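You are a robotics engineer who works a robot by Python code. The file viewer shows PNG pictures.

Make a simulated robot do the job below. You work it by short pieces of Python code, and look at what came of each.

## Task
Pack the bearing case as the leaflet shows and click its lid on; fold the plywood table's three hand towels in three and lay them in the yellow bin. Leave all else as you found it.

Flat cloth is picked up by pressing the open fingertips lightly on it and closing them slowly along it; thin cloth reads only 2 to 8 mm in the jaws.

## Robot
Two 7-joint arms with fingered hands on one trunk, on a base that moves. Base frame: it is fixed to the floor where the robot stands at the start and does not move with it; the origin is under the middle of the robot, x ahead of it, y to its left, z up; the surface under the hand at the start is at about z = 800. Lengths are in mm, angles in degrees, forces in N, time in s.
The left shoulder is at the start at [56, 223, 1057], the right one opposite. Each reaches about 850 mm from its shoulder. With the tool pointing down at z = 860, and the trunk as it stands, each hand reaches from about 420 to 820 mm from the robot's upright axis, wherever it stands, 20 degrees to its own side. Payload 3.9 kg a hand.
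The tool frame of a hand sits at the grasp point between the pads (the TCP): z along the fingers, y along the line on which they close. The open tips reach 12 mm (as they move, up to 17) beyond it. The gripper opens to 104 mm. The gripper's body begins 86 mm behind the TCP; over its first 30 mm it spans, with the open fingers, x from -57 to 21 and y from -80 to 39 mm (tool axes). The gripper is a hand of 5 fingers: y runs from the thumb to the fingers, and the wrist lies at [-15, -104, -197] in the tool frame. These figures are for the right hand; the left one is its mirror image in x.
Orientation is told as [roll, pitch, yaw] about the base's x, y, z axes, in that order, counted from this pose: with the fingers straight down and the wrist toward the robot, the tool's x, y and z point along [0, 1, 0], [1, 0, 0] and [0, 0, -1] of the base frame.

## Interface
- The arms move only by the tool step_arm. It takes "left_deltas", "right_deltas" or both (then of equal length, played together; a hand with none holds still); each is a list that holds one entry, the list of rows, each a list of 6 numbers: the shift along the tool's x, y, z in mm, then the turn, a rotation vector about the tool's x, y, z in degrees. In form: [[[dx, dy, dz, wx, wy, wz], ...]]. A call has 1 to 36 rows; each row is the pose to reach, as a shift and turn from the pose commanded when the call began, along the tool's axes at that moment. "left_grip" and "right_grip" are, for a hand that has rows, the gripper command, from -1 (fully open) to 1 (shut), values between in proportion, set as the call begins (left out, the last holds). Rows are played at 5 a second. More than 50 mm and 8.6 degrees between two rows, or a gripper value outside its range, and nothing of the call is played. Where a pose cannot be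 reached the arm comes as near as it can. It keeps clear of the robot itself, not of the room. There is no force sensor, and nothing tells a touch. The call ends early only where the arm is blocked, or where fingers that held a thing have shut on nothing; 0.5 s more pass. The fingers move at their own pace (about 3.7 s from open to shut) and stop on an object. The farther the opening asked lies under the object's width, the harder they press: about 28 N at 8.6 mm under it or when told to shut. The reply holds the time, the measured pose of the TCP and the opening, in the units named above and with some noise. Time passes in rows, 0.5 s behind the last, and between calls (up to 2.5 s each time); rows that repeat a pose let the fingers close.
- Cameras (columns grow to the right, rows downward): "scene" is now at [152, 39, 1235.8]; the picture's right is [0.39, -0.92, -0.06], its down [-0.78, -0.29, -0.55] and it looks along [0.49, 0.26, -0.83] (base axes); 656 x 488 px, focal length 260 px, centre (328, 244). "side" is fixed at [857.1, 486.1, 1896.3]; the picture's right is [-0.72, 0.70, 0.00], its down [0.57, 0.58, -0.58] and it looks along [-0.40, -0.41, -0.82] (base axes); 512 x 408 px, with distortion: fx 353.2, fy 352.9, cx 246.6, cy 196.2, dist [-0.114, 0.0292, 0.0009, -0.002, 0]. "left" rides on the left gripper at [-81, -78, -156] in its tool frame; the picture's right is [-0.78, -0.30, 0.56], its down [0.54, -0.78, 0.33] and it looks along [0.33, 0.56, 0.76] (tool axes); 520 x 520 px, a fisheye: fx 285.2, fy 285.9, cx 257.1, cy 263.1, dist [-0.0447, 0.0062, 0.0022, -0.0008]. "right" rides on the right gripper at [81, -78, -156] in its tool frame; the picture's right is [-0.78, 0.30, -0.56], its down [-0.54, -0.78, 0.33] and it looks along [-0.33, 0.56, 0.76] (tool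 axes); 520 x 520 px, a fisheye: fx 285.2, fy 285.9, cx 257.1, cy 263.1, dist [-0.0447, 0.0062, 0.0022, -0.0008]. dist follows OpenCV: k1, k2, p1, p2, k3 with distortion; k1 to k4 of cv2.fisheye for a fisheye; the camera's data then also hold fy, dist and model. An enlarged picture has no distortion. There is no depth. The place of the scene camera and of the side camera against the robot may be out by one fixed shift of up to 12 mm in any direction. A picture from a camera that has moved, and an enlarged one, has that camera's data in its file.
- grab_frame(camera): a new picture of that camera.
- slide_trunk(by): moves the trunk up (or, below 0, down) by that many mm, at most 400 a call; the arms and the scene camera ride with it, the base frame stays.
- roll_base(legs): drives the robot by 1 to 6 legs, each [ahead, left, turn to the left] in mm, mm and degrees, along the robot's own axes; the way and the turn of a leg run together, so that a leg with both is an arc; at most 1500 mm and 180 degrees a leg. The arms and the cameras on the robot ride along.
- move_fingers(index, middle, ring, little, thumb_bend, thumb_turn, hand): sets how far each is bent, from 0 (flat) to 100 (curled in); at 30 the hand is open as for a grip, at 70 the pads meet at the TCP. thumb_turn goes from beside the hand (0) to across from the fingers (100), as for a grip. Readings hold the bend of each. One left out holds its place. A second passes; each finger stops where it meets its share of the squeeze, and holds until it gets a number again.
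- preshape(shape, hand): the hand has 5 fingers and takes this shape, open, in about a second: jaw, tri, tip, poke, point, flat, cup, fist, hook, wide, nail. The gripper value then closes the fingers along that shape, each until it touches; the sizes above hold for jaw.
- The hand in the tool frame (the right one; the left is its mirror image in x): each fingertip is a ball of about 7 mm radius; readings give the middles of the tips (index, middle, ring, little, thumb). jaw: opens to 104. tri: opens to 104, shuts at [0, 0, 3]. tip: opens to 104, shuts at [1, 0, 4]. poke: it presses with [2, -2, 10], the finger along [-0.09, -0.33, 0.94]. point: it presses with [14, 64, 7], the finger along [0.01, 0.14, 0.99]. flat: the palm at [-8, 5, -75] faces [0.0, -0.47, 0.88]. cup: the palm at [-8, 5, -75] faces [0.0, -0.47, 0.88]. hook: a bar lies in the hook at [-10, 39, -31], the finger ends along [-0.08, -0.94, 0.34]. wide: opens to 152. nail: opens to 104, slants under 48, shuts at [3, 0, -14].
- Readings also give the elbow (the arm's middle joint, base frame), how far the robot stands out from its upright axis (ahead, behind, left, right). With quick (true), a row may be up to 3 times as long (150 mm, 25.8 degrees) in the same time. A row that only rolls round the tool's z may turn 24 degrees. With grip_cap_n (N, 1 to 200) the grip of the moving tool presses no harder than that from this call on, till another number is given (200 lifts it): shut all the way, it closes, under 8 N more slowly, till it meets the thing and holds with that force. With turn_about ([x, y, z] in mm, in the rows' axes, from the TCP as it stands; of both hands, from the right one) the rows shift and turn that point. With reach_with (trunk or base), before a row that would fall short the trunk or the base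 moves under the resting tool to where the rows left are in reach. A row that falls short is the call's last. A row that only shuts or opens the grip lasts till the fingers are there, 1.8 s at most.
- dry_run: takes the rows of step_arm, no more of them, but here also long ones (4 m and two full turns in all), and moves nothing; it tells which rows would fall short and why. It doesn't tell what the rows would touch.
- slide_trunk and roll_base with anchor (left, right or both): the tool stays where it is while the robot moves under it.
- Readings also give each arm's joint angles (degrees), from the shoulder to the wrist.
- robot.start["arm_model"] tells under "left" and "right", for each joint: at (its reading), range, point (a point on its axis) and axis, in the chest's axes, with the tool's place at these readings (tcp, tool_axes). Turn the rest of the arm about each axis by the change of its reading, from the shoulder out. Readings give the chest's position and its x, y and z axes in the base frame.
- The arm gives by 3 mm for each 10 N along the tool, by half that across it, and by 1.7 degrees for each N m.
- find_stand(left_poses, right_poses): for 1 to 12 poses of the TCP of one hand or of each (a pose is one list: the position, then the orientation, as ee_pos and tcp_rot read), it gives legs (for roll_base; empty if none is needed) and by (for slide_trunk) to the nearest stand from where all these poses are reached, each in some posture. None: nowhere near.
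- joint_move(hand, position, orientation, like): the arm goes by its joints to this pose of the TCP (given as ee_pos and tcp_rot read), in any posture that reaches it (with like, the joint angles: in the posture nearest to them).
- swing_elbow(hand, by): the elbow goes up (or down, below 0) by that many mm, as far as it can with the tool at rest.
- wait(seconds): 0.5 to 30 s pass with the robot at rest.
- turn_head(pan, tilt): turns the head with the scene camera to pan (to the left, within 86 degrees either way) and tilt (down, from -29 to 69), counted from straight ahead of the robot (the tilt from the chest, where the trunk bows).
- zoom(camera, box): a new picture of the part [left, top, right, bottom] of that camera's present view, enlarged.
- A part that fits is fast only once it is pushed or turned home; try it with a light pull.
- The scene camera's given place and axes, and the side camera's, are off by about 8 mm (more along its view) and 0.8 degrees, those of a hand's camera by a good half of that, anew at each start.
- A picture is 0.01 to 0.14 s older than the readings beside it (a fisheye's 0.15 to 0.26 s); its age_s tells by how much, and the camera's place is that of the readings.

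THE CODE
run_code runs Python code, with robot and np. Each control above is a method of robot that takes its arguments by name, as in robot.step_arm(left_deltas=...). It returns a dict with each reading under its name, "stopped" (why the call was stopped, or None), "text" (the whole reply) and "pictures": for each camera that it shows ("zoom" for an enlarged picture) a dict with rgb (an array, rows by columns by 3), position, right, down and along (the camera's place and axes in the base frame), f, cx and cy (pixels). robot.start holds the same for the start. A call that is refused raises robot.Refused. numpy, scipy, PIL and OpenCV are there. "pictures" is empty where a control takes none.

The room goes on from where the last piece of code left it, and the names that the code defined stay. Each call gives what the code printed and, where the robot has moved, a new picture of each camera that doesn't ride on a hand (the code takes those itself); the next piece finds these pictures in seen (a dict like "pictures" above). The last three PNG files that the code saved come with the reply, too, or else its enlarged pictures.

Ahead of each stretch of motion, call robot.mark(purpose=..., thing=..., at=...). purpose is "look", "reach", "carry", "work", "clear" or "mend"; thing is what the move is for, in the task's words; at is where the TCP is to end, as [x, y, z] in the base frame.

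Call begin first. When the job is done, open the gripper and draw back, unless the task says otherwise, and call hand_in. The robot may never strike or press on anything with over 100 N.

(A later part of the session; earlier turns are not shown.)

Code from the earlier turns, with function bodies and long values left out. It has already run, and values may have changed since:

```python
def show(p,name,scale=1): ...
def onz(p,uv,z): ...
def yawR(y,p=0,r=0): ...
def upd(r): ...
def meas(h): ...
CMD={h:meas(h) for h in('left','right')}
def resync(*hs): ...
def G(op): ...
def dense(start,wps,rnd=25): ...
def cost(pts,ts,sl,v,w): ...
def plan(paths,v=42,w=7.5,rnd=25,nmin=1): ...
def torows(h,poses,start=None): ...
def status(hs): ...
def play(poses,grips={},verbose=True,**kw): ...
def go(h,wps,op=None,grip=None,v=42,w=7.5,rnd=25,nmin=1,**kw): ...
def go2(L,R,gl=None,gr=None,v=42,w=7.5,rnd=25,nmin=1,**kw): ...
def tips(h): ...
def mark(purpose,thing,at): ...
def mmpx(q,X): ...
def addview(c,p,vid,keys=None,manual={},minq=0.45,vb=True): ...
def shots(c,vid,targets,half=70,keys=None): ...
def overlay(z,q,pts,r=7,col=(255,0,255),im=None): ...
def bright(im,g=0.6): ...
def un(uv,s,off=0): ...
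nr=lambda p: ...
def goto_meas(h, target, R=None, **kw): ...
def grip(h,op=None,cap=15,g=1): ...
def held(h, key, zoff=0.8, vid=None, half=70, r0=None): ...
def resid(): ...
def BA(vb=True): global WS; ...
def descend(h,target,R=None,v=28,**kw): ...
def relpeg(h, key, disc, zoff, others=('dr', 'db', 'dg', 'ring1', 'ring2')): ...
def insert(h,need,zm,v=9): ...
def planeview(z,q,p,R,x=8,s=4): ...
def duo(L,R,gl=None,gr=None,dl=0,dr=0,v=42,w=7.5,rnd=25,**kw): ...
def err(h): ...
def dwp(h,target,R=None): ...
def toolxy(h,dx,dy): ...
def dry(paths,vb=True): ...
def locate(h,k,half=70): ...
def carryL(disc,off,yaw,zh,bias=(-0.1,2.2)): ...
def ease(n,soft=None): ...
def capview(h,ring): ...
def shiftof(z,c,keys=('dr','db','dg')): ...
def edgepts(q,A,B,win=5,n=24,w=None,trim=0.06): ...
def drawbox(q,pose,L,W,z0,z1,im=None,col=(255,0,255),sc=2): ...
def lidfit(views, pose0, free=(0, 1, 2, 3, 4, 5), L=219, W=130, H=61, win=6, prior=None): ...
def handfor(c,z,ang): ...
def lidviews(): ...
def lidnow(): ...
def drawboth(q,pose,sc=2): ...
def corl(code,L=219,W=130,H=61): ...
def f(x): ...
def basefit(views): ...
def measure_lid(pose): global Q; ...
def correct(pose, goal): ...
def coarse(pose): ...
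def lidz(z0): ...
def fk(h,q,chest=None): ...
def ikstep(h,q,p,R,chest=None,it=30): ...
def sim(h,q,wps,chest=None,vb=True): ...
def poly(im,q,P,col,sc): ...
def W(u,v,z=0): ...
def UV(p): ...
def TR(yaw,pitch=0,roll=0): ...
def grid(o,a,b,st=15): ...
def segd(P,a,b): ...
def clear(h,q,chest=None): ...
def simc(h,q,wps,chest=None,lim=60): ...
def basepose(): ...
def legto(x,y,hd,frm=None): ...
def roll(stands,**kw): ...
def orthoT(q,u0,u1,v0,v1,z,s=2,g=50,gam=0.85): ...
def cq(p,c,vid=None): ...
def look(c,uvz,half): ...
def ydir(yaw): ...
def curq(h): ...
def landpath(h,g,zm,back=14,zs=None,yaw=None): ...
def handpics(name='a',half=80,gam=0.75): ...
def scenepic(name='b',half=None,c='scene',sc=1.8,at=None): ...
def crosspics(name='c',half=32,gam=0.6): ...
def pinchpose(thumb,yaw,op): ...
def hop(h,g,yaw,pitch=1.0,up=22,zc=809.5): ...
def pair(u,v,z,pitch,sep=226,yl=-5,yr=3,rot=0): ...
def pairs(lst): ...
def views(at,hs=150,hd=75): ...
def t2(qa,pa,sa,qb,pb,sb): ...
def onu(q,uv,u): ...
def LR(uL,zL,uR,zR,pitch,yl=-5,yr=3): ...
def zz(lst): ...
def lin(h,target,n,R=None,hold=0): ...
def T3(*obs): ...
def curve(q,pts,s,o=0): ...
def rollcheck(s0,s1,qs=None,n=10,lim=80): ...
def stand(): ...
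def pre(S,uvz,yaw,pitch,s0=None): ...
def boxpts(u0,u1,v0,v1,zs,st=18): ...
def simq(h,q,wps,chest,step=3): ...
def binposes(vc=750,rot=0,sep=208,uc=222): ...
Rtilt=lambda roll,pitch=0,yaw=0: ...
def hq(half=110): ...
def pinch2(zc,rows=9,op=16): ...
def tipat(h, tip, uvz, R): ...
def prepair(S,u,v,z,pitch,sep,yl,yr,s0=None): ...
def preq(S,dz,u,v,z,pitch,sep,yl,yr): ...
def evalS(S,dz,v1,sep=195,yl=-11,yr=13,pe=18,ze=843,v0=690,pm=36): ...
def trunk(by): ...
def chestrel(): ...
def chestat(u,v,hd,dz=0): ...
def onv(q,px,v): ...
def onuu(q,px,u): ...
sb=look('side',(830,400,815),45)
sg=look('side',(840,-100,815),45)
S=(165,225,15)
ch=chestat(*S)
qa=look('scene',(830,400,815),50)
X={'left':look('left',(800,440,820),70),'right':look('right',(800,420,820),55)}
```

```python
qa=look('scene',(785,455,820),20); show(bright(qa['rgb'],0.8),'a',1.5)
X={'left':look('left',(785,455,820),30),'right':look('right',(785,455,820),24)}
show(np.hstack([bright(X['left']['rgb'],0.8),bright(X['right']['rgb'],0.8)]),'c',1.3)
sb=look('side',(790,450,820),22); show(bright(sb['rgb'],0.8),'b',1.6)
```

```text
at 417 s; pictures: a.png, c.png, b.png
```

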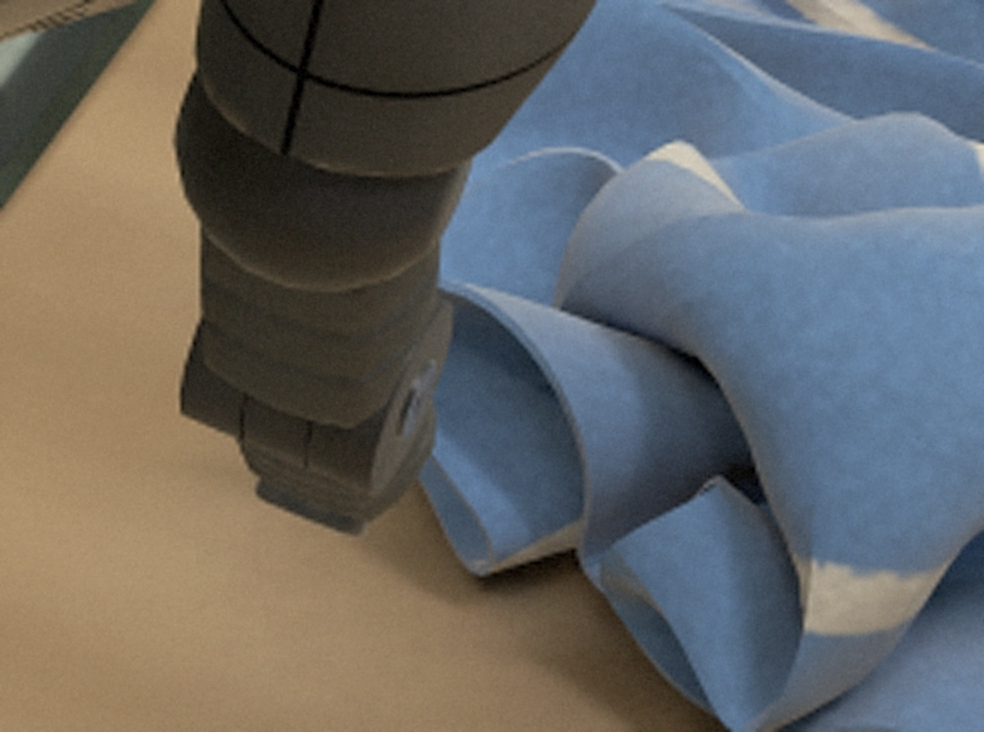

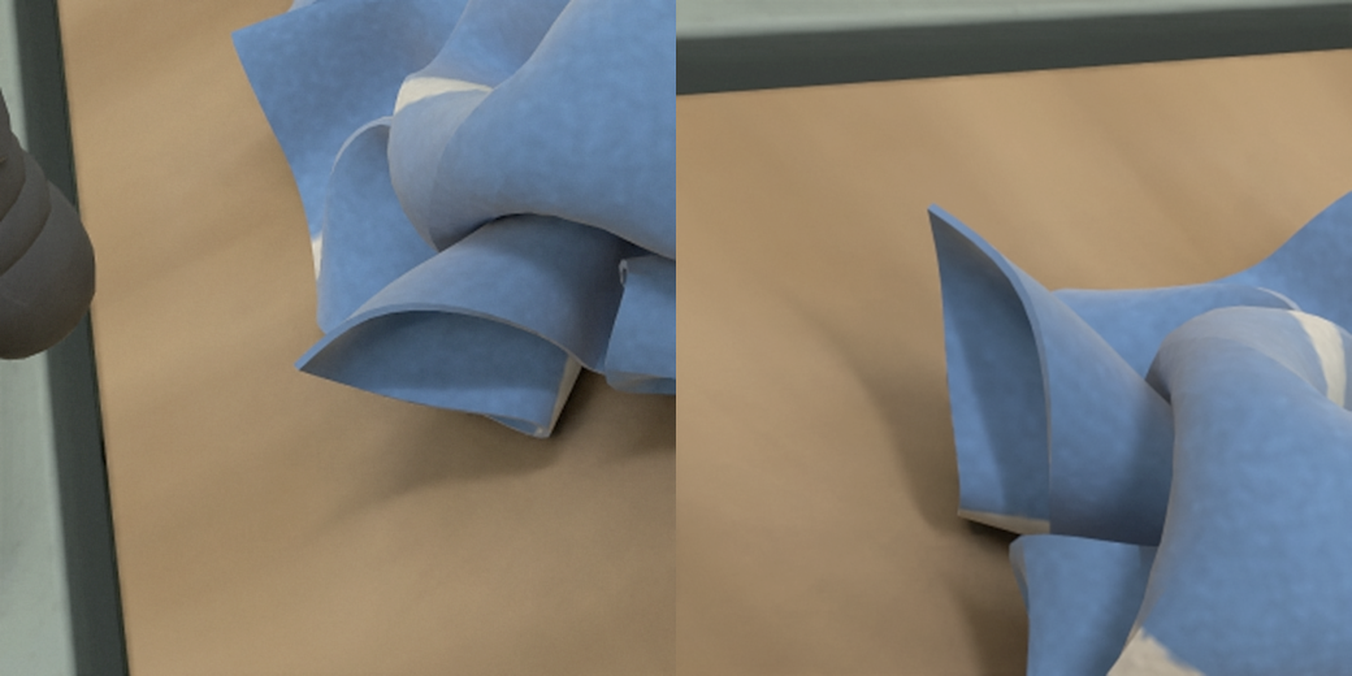

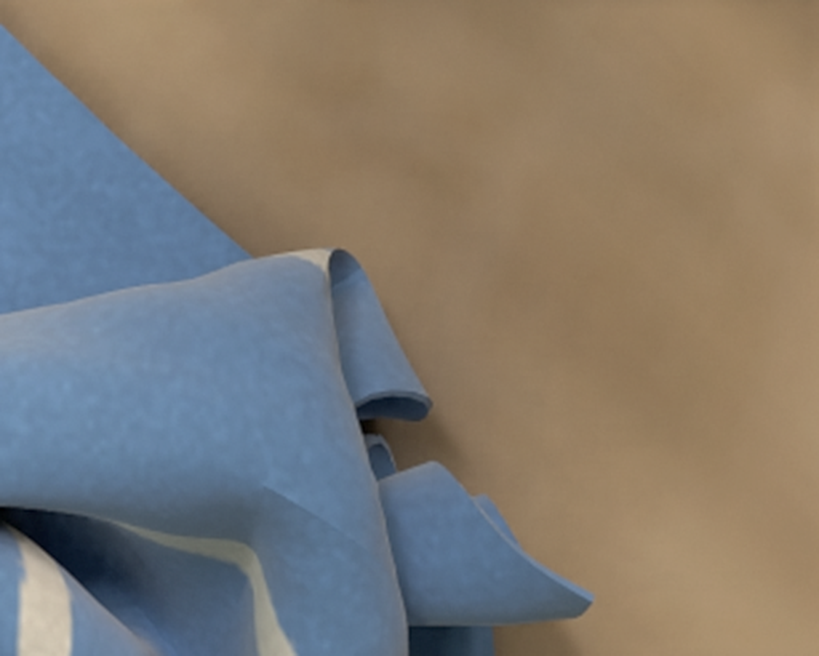

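```python
print('tip');tipB=T3((X['left'],(298,369),1.3,0),(X['right'],(932,207),1.3,676),(sb,(592,601),1.6,0))
print('stripe1');T3((X['left'],(545,436),1.3,0),(X['right'],(959,514),1.3,676),(qa,(482,574),1.5,0))
print('end edge low');T3((X['left'],(604,372),1.3,0),(qa,(590,575),1.5,0))
print('end edge top');T3((X['left'],(450,305),1.3,0),(X['right'],(1030,300),1.3,676),(sb,(438,462),1.6,0))
print('ridge');T3((X['left'],(400,272),1.3,0),(sb,(480,625),1.6,0))
print('heap top');T3((X['left'],(400,90),1.3,0),(X['right'],(1295,312),1.3,676),(qa,(675,145),1.5,0))
qa=look('scene',(790,350,810),40); r2=look('right',(780,330,805),45)
show(bright(qa['rgb'],0.8),'a',1.3); show(bright(r2['rgb'],0.8),'c',1.4)
o=orthoT(qa,720,900,260,520,805,s=3,g=20)
```

```text
tip
[764.6 462.2 845.9] [5.6, 0.5, 5.7]
stripe1
[764.9 442.5 804. ] [4.0, 1.8, 2.6]
end edge low
[792.3 438.8 776.3] [2.1, 2.1]
end edge top
[763.1 435.9 851.6] [5.7, 4.6, 1.7]
ridge
[778.5 449.4 836.7] [7.7, 7.7]
heap top
[800.2 434.7 847.9] [4.6, 1.3, 3.3]
at 417 s; pictures: a.png, c.png
```

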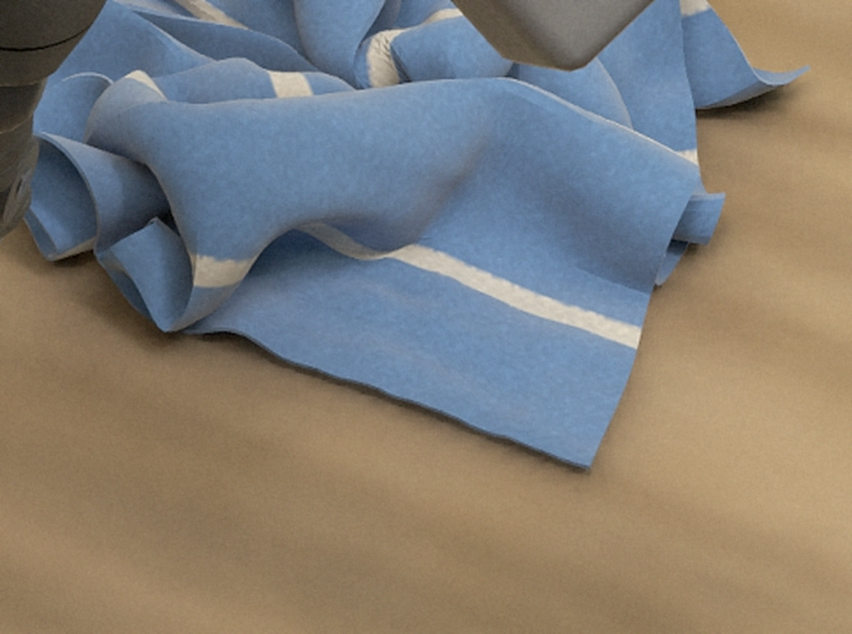

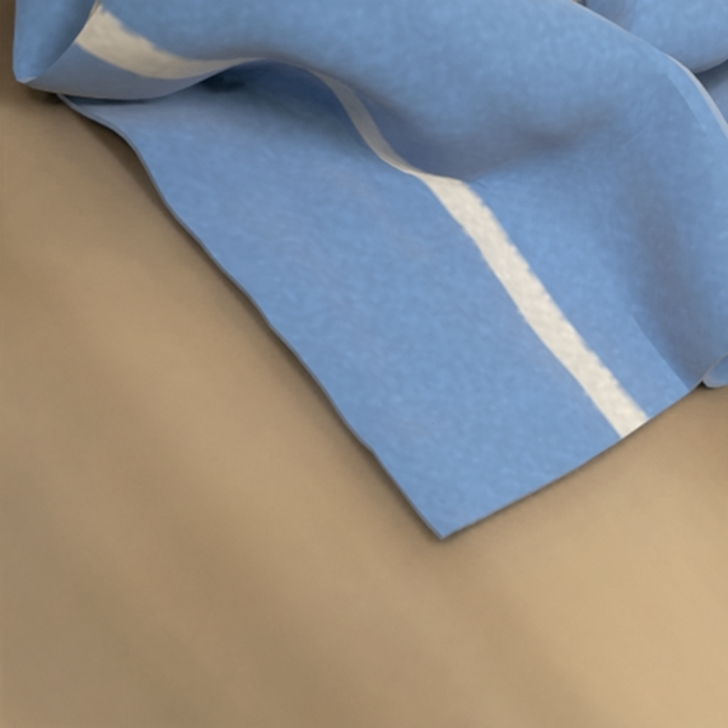

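```python
print('tip');T3((X['left'],(298,369),1.3,0),(X['right'],(932,207),1.3,676))
print('stripe1');T3((X['left'],(545,436),1.3,0),(X['right'],(959,514),1.3,676))
print('end edge top');T3((X['left'],(450,305),1.3,0),(X['right'],(1030,300),1.3,676))
print('end edge low');T3((X['left'],(570,352),1.3,0),(X['right'],(1048,480),1.3,676))
print('corner R');T3((qa,(589,469),1.3,0),(r2,(443,541),1.4,0))
print('st1 R');T3((qa,(639,336),1.3,0),(r2,(637,428),1.4,0))
for nm,p1,p2 in [('corner',(589,469),(443,541)),('st1 end',(639,336),(637,428)),('edge',(300,366),(175,215)),('st1 in',(400,252),(440,185)),('rise',(650,288),(702,385))]:
    print(nm,UV(onz(qa,un(p1,1.3,0),805)).round(),UV(onz(r2,un(p2,1.4,0),805)).round())
print('board', [UV(onz(cq(seen['scene'],'scene'),np.array(p,float),809)).round() for p in [(342,316),(461,366),(273,432)]] if 'seen' in globals() else '')
```

```text
tip
[754.1 448.7 862.4] [0.1, 0.1]
stripe1
[753.6 431.5 823.9] [0.2, 0.2]
end edge top
[743.3 419.6 878.7] [2.0, 2.0]
end edge low
[750.6 417.2 847.4] [1.5, 1.5]
corner R
[765.5 297.1 797.4] [0.5, 0.5]
st1 R
[817.5 297.1 795.4] [0.4, 0.4]
corner [759. 297. 805.] [761. 295. 805.]
st1 end [809. 297. 805.] [810. 295. 805.]
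edge [758. 372. 805.] [760. 374. 805.]
st1 in [809. 362. 805.] [810. 360. 805.]
rise [827. 299. 805.] [830. 296. 805.]
board [array([637., 430., 809.]), array([641., 153., 809.]), array([359., 432., 809.])]
at 417 s; pictures: none, as the robot has not moved
```

```python
X0=X
mark('reach','blue towel',W(765,455,836))
Lw=[(W(752,455,895),TR(8,10))]; Rw=[(W(770,238,885),TR(16,4))]
t=dry({'left':Lw,'right':Rw},vb=False); print(t[:60])
go2(Lw,Rw,gl=G(30),gr=G(43))
X={'left':look('left',(770,452,835),55),'right':look('right',(770,452,835),40)}
show(np.hstack([bright(X['left']['rgb'],0.8),bright(X['right']['rgb'],0.8)]),'c',1.3)
qa=look('scene',(785,455,830),25); show(bright(qa['rgb'],0.8),'a',1.3)
```

```text
every row is in reach
left fingertips at the last pose, as n
left pos [715.9 503.1 897.9] rot [ 0.4 -9.9 11.7] err [-3.41 -1.99  2.9 ] open 30.3 elbow [321.0, 642.0, 1024.0] t 419.8
right pos [749.8 289.8 888.6] rot [ 0.2 -4.2 20.4] err [-2.23 -0.02  3.6 ] open 43.3 elbow [561.0, -51.0, 1147.0] t 419.8
at 420 s; pictures: scene, side, c.png, a.png
```

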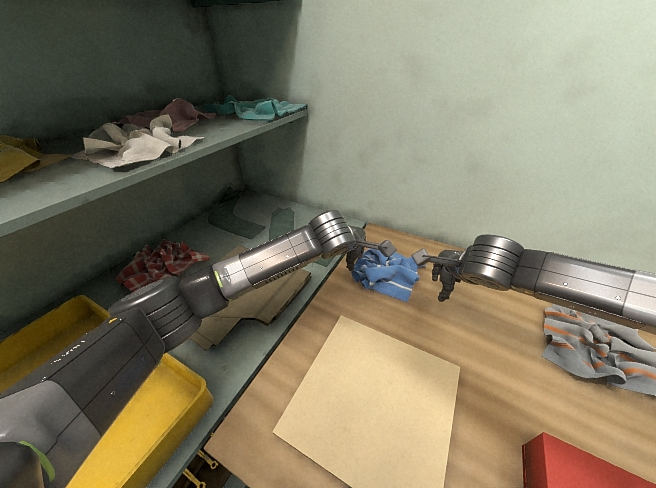

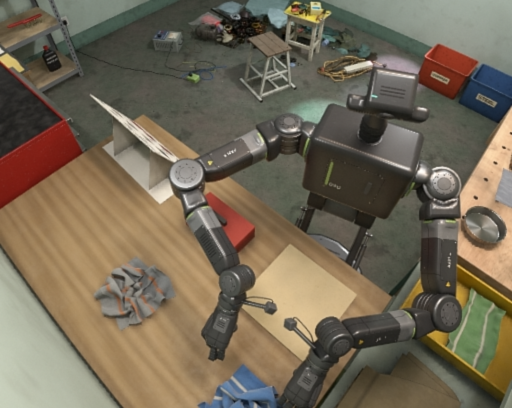

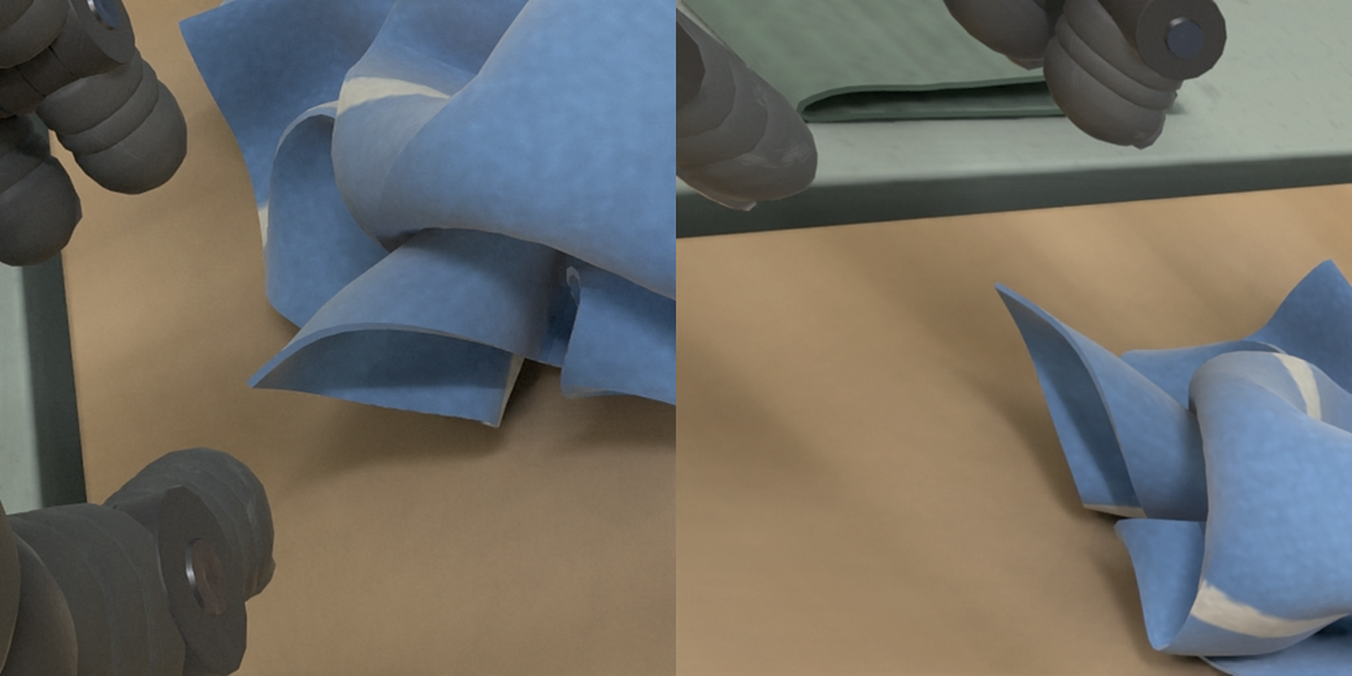

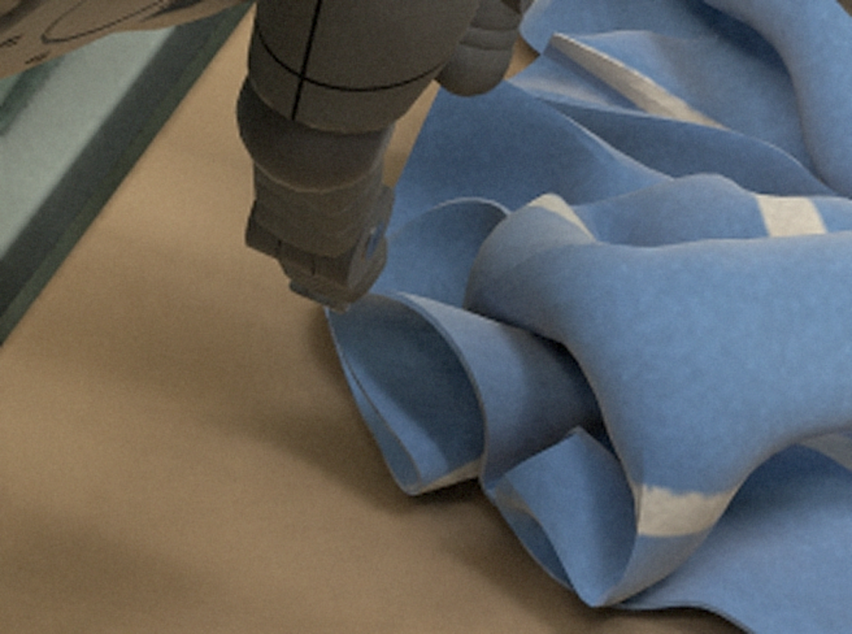

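```python
print('tip');T3((X0['left'],(298,369),1.3,0),(X0['right'],(932,207),1.3,676),(X['left'],(248,386),1.3,0),(X['right'],(996,286),1.3,676))
T3((X0['left'],(298,369),1.3,0),(X['left'],(248,386),1.3,0))
print('stripe1');T3((X0['left'],(545,436),1.3,0),(X0['right'],(959,514),1.3,676),(X['left'],(497,427),1.3,0),(X['right'],(1084,507),1.3,676),(qa,(411,494),1.3,0))
print('arch');T3((X['left'],(400,328),1.3,0),(X['right'],(1075,345),1.3,676))
print('arch2');T3((X['left'],(470,340),1.3,0),(X['right'],(1110,410),1.3,676))
print('ridge base');T3((X['left'],(388,252),1.3,0),(X['right'],(1190,408),1.3,676),(qa,(468,313),1.3,0))
print('loop2 top');T3((X['left'],(315,108),1.3,0),(X['right'],(1255,342),1.3,676),(qa,(470,201),1.3,0))
print('loop2 low');T3((X['left'],(272,303),1.3,0),(X['right'],(1125,353),1.3,676))
print(np.round([UV(t) for t in tips('left')],0).tolist())
```

```text
tip
[754.2 452.1 862.4] [3.1, 2.7, 5.1, 0.8]
[742.3 443.5 880.9] [3.6, 3.6]
stripe1
[760.2 442.6 810.1] [6.4, 2.4, 2.9, 3.3, 3.5]
arch
[750.5 431.7 871. ] [1.8, 1.8]
arch2
[752.1 427.9 859.5] [2.3, 2.3]
ridge base
[782.9 446.9 830.3] [0.9, 1.4, 0.9]
loop2 top
[806.3 454.1 834.9] [3.7, 1.8, 2.5]
loop2 low
[790.8 475.5 815.8] [0.4, 0.4]
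[[771.0, 449.0, 898.0], [769.0, 465.0, 898.0], [729.0, 476.0, 951.0], [725.0, 486.0, 957.0], [727.0, 450.0, 891.0]]
at 420 s; pictures: none, as the robot has not moved
```

```python
print('tip');T3((X['left'],(248,386),1.3,0),(X['right'],(996,286),1.3,676))
T3((X0['right'],(932,207),1.3,676),(X['left'],(248,386),1.3,0),(X['right'],(996,286),1.3,676))
print('stripe1');T3((X['left'],(497,427),1.3,0),(X['right'],(1084,507),1.3,676));T3((X['left'],(497,427),1.3,0),(X['right'],(1084,507),1.3,676),(qa,(411,494),1.3,0))
print('thumb tip centre');T3((X['left'],(205,520),1.3,0),(X['right'],(757,150),1.3,676))
print('index tip centre');T3((X['left'],(132,135),1.3,0),(X['right'],(1120,95),1.3,676))
for z in (840,850,860): print(z,UV(onz(X['left'],un((248,386),1.3,0),z)).round(),UV(onz(X['right'],un((996,286),1.3,676),z)).round(),UV(onz(qa,un((330,310),1.3,0),z)).round())
```

```text
tip
[760.3 464.  850.7] [0.6, 0.6]
[761.5 462.9 849.8] [3.5, 2.0, 1.7]
stripe1
[758.2 444.1 813.4] [0.5, 0.5]
[759.8 446.1 808.4] [0.2, 1.5, 1.4]
thumb tip centre
[726.6 449.4 892.2] [0.8, 0.8]
index tip centre
[770.6 446.3 901.3] [1.6, 1.6]
840 [765. 470. 840.] [767. 474. 840.] [763. 464. 840.]
850 [760. 464. 850.] [761. 465. 850.] [753. 460. 850.]
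860 [755. 459. 860.] [756. 455. 860.] [744. 456. 860.]
at 420 s; pictures: none, as the robot has not moved
```

```python
go('left',[(W(766,455,865),TR(8,10)),(W(768,455,837),TR(8,10))],op=27,v=22)
X={'left':look('left',(768,452,838),50),'right':look('right',(768,452,838),36)}
show(np.hstack([bright(X['left']['rgb'],0.8),bright(X['right']['rgb'],0.8)]),'c',1.3)
print(np.round([UV(t) for t in tips('left')],0).tolist())
```

```text
left pos [731.7 504.1 839.8] rot [ 0.4 -9.9 11.7] err [-3.57 -2.08  2.8 ] open 26.6 elbow [321.0, 622.9, 1003.0] t 421.4
[[787.0, 448.0, 839.0], [783.0, 464.0, 840.0], [745.0, 475.0, 893.0], [740.0, 486.0, 900.0], [744.0, 450.0, 833.0]]
at 421 s; pictures: scene, side, c.png
```

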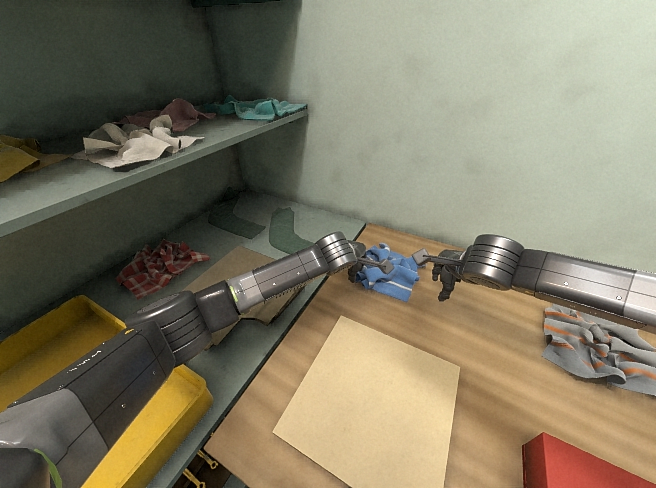

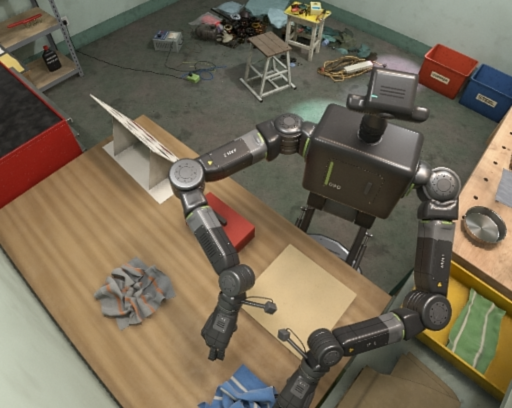

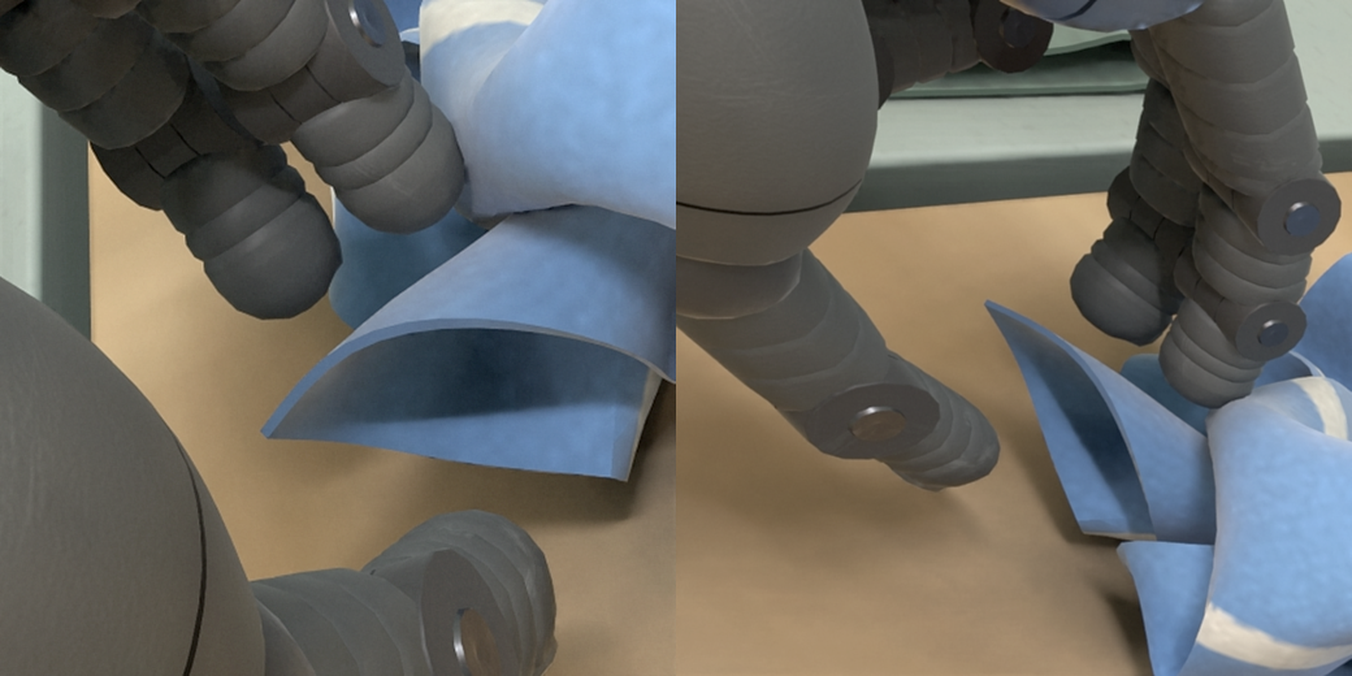

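```python
play({'left':[CMD['left']]*5},{'left':1},grip_cap_n=20)
X={'left':look('left',(768,452,838),60),'right':look('right',(768,452,838),40)}
show(np.hstack([bright(X['left']['rgb'],0.8),bright(X['right']['rgb'],0.8)]),'c',1.3)
print(np.round([UV(t) for t in tips('left')],0).tolist())
```

```text
left pos [731.8 503.9 839.8] rot [ 0.4 -9.8 11.7] err [-3.47 -2.28  2.8 ] open 0.0 elbow [321.0, 622.9, 1003.0] t 424.3
[[766.0, 444.0, 837.0], [766.0, 461.0, 835.0], [744.0, 475.0, 903.0], [742.0, 487.0, 908.0], [760.0, 453.0, 836.0]]
at 425 s; pictures: scene, side, c.png
```

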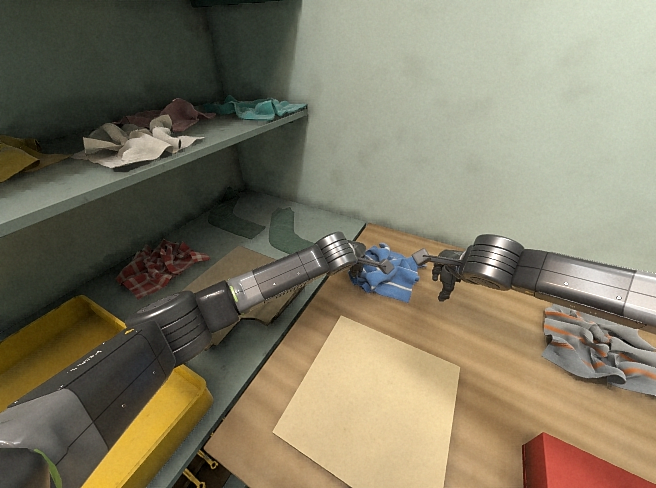

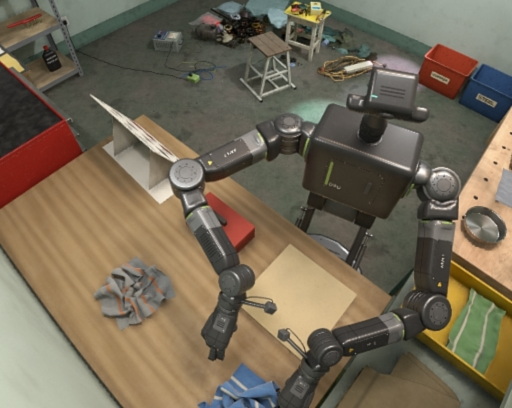

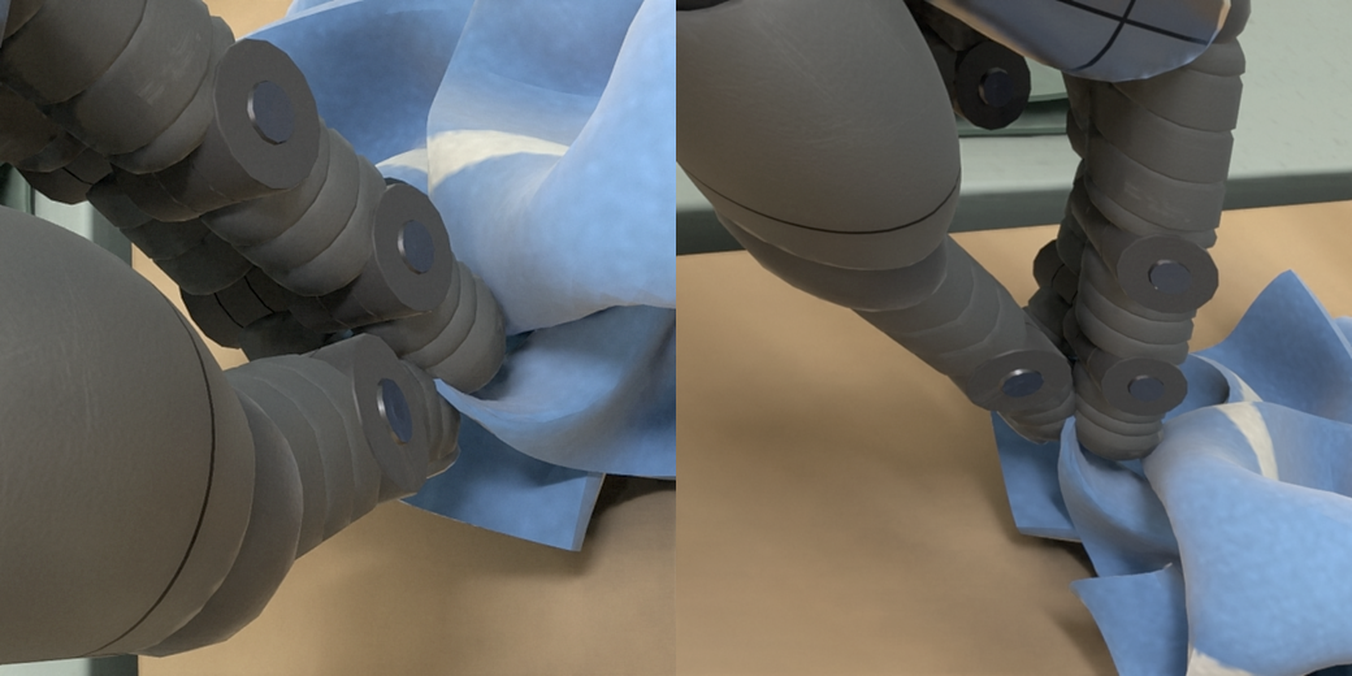

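```python
mark('carry','blue towel',W(755,520,880))
go('left',[(W(760,465,865),TR(5,10)),(W(755,515,878),TR(-5,10))],v=24)
X={'left':look('left',(755,500,850),90),'right':look('right',(760,480,850),70)}
show(np.hstack([bright(X['left']['rgb'],0.8),bright(X['right']['rgb'],0.8)]),'c',1.3)
qa=look('scene',(790,400,830),55); show(bright(qa['rgb'],0.8),'a',1.5)
```

```text
left pos [714.8 561.9 881.6] rot [ 0.5 -9.8 -1.1] err [-3.42 -3.26  3.6 ] open 0.0 elbow [292.0, 677.0, 1033.0] t 427.0
at 427 s; pictures: scene, side, c.png, a.png
```

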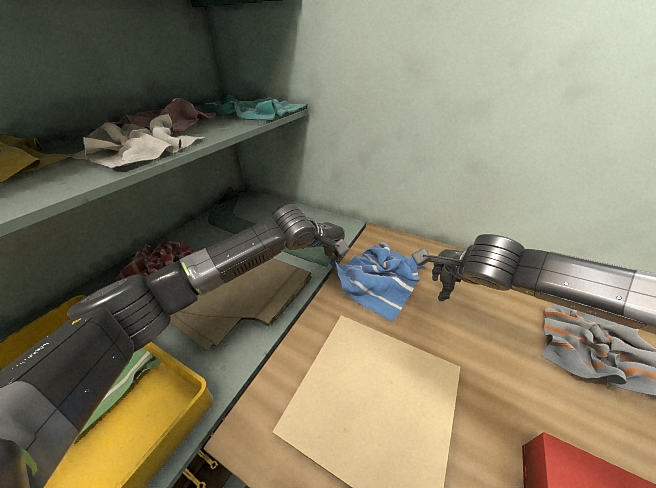

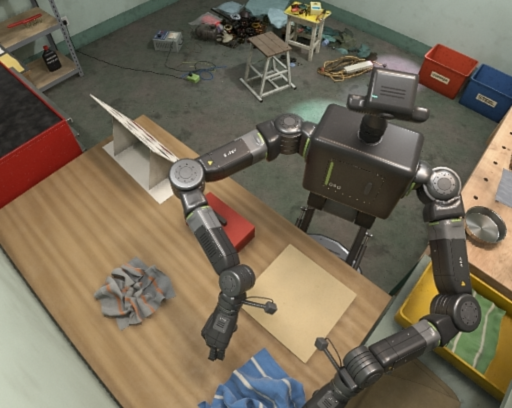

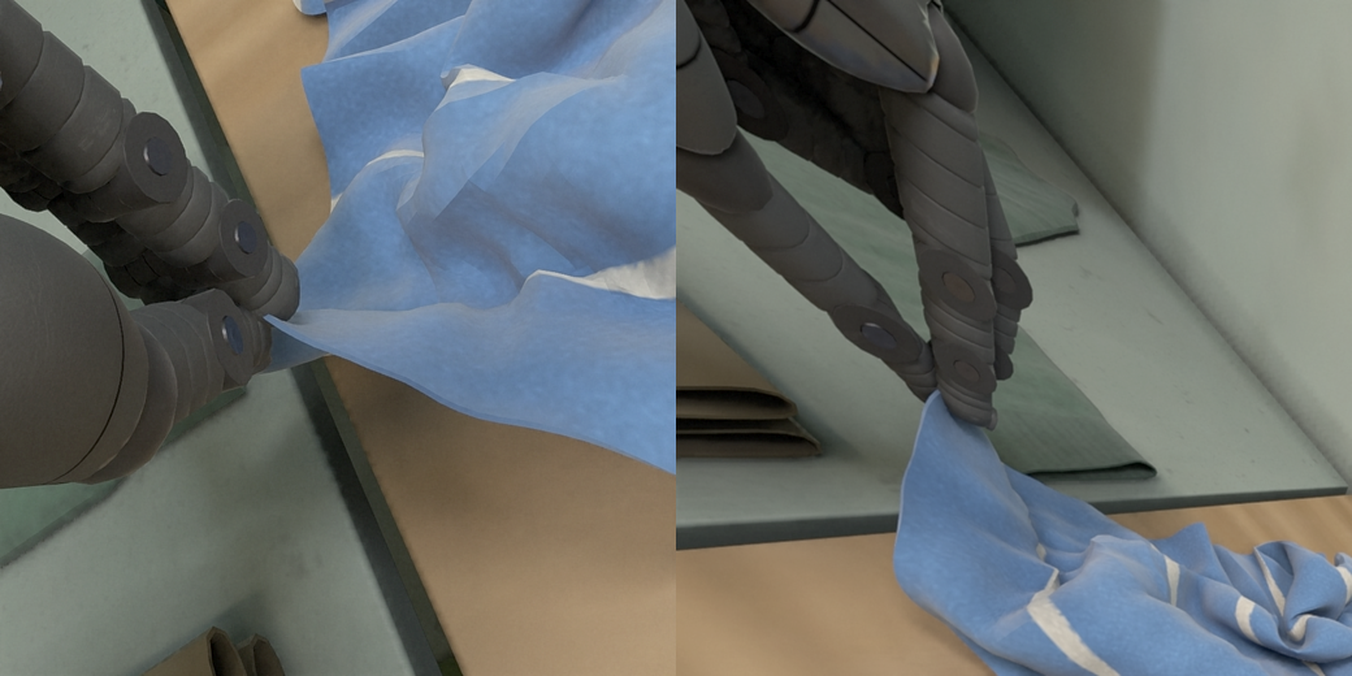

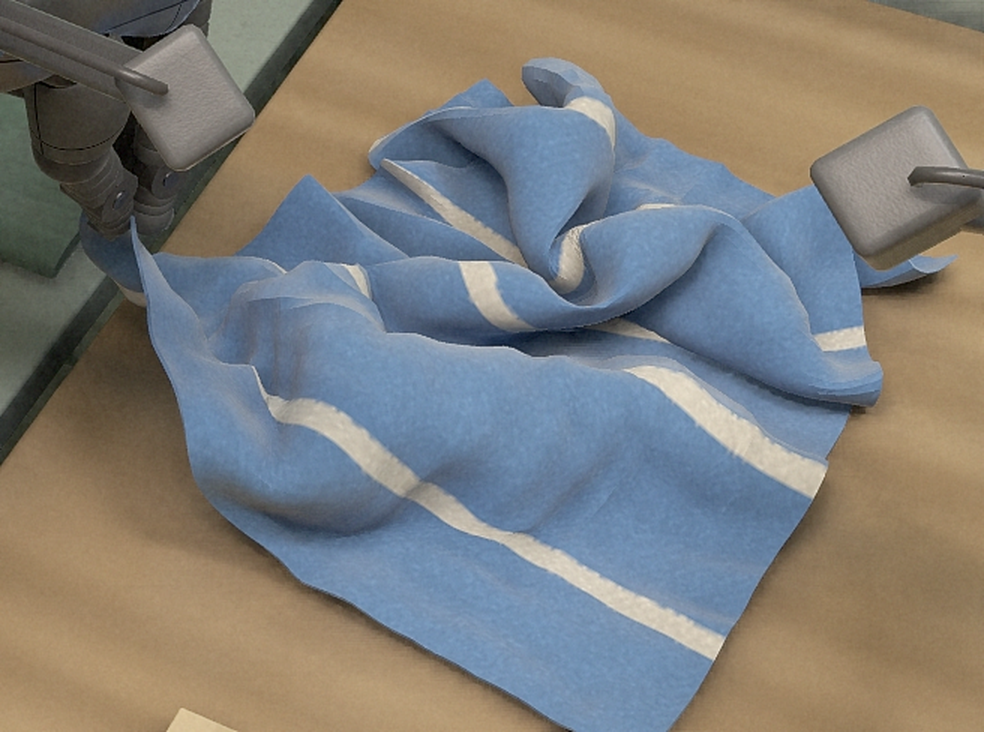

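```python
r2=look('right',(730,330,805),80); qa=look('scene',(740,340,805),50)
show(bright(qa['rgb'],0.8),'a',1.3); show(bright(r2['rgb'],0.8),'c',1.4)
```

```text
at 427 s; pictures: a.png, c.png
```

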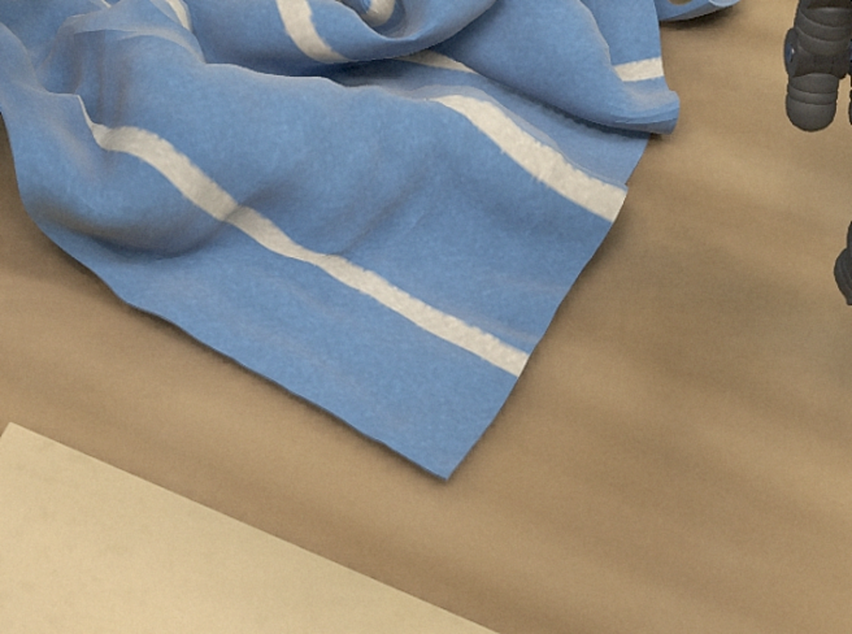

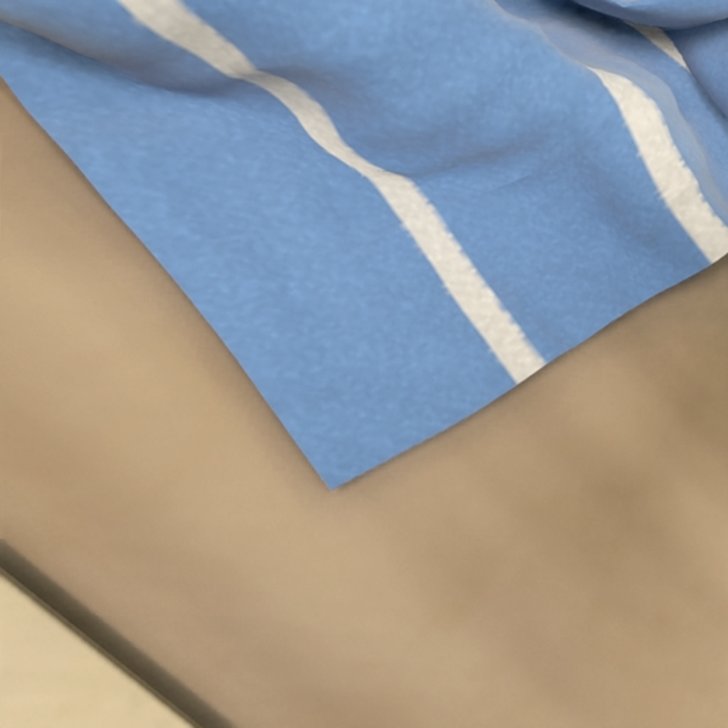

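```python
for nm,p1,p2 in [('corner',(447,480),(333,490)),('st1 end',(524,365),(531,372)),('edge',(250,372),(110,205)),('st1 in',(335,262),(395,180)),('st2 end',(620,205),(720,258))]:
    print(nm,UV(onz(qa,un(p1,1.3,0),805)).round(),UV(onz(r2,un(p2,1.4,0),805)).round())
```

```text
corner [681. 315. 805.] [682. 318. 805.]
st1 end [732. 306. 805.] [731. 310. 805.]
edge [691. 379. 805.] [695. 400. 805.]
st1 in [743. 371. 805.] [743. 374. 805.]
st2 end [809. 297. 805.] [800. 299. 805.]
at 427 s; pictures: none, as the robot has not moved
```

```python
Lw=[(W(755,515,880),TR(-18,12))]; Rw=[(W(735,315,865),TR(10,2)),(W(727,343,835),TR(7,0)),(W(727,343,809.5),TR(7,0))]
t=dry({'left':Lw,'right':Rw},vb=False); print(t[:60])
if 'every row' in t:
    mark('reach','blue towel',W(727,343,810))
    duo(Lw,Rw,dr=1,v=30,rnd=15)
    print(np.round([UV(t) for t in tips('right')],0).tolist())
    Q=hq(100); show(bright(Q['right']['rgb'],0.8),'c',1.4)
```

```text
every row is in reach
left fingertips at the last pose, as n
left pos [715.3 562.3 883.7] rot [  0.4 -11.5 -14.3] err [-2.92 -2.86  3.7 ] open 0.0 elbow [286.0, 685.0, 1038.0] t 429.9
right pos [698.1 391.7 813.4] rot [ 0.6  0.  11.3] err [-3.89  0.05  3.9 ] open 43.3 elbow [563.0, 65.1, 1099.0] t 429.9
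[[749.0, 356.0, 809.0], [753.0, 338.0, 809.0], [720.0, 317.0, 869.0], [721.0, 306.0, 874.0], [693.0, 339.0, 810.0]]
at 430 s; pictures: scene, side, c.png
```

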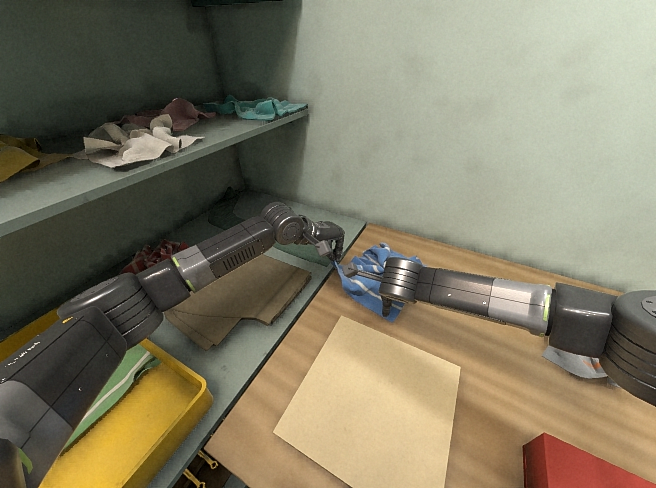

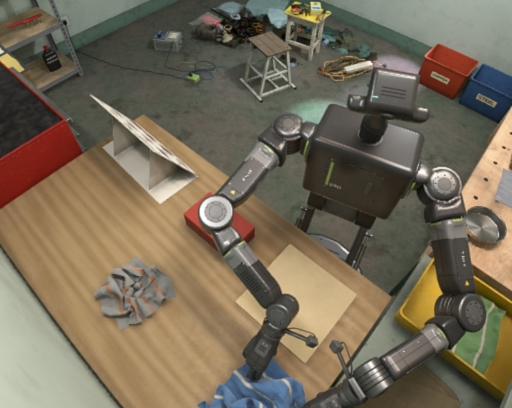

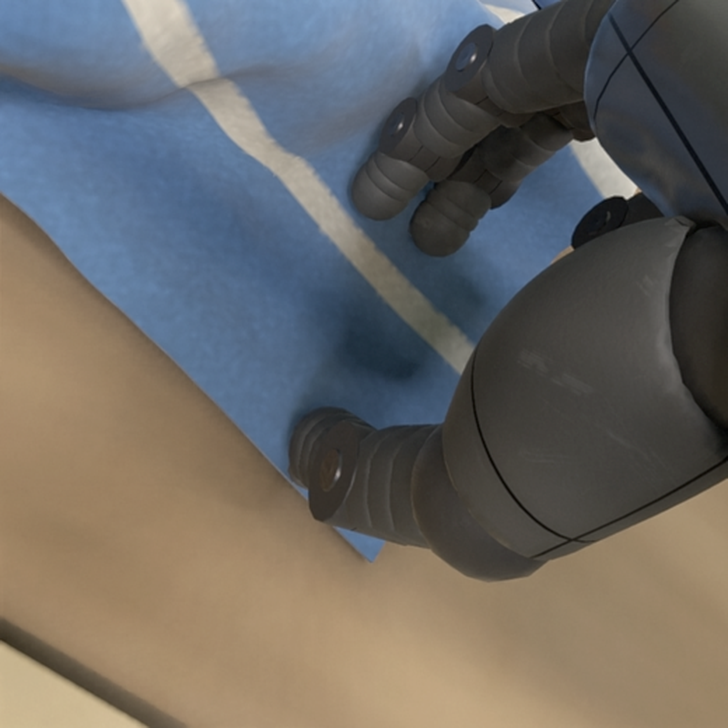

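```python
play({'right':lin('right',W(727,343,807),1,hold=1)})
play({'right':[CMD['right']]*9},{'right':G(16)},verbose=False,grip_cap_n=7)
play({'right':[CMD['right']]*5},{'right':1},grip_cap_n=20)
print(np.round([UV(t) for t in tips('right')],0).tolist())
Q=hq(100); X={'left':look('left',(725,343,820),45)}
show(np.hstack([bright(X['left']['rgb'],0.8),bright(Q['right']['rgb'],0.8)]),'c',1.3)
```

```text
right pos [698.5 391.5 812.6] rot [ 0.6  0.  11.3] err [-3.49 -0.15  5.6 ] open 43.7 elbow [563.0, 65.0, 1098.0] t 430.4
right pos [698.4 391.8 811.7] rot [ 0.6  0.  11.3] err [-3.59  0.15  4.7 ] open 5.5 elbow [563.0, 65.0, 1098.0] t 434.9
[[730.0, 353.0, 809.0], [732.0, 335.0, 810.0], [722.0, 318.0, 876.0], [723.0, 305.0, 881.0], [720.0, 344.0, 811.0]]
at 435 s; pictures: scene, side, c.png
```

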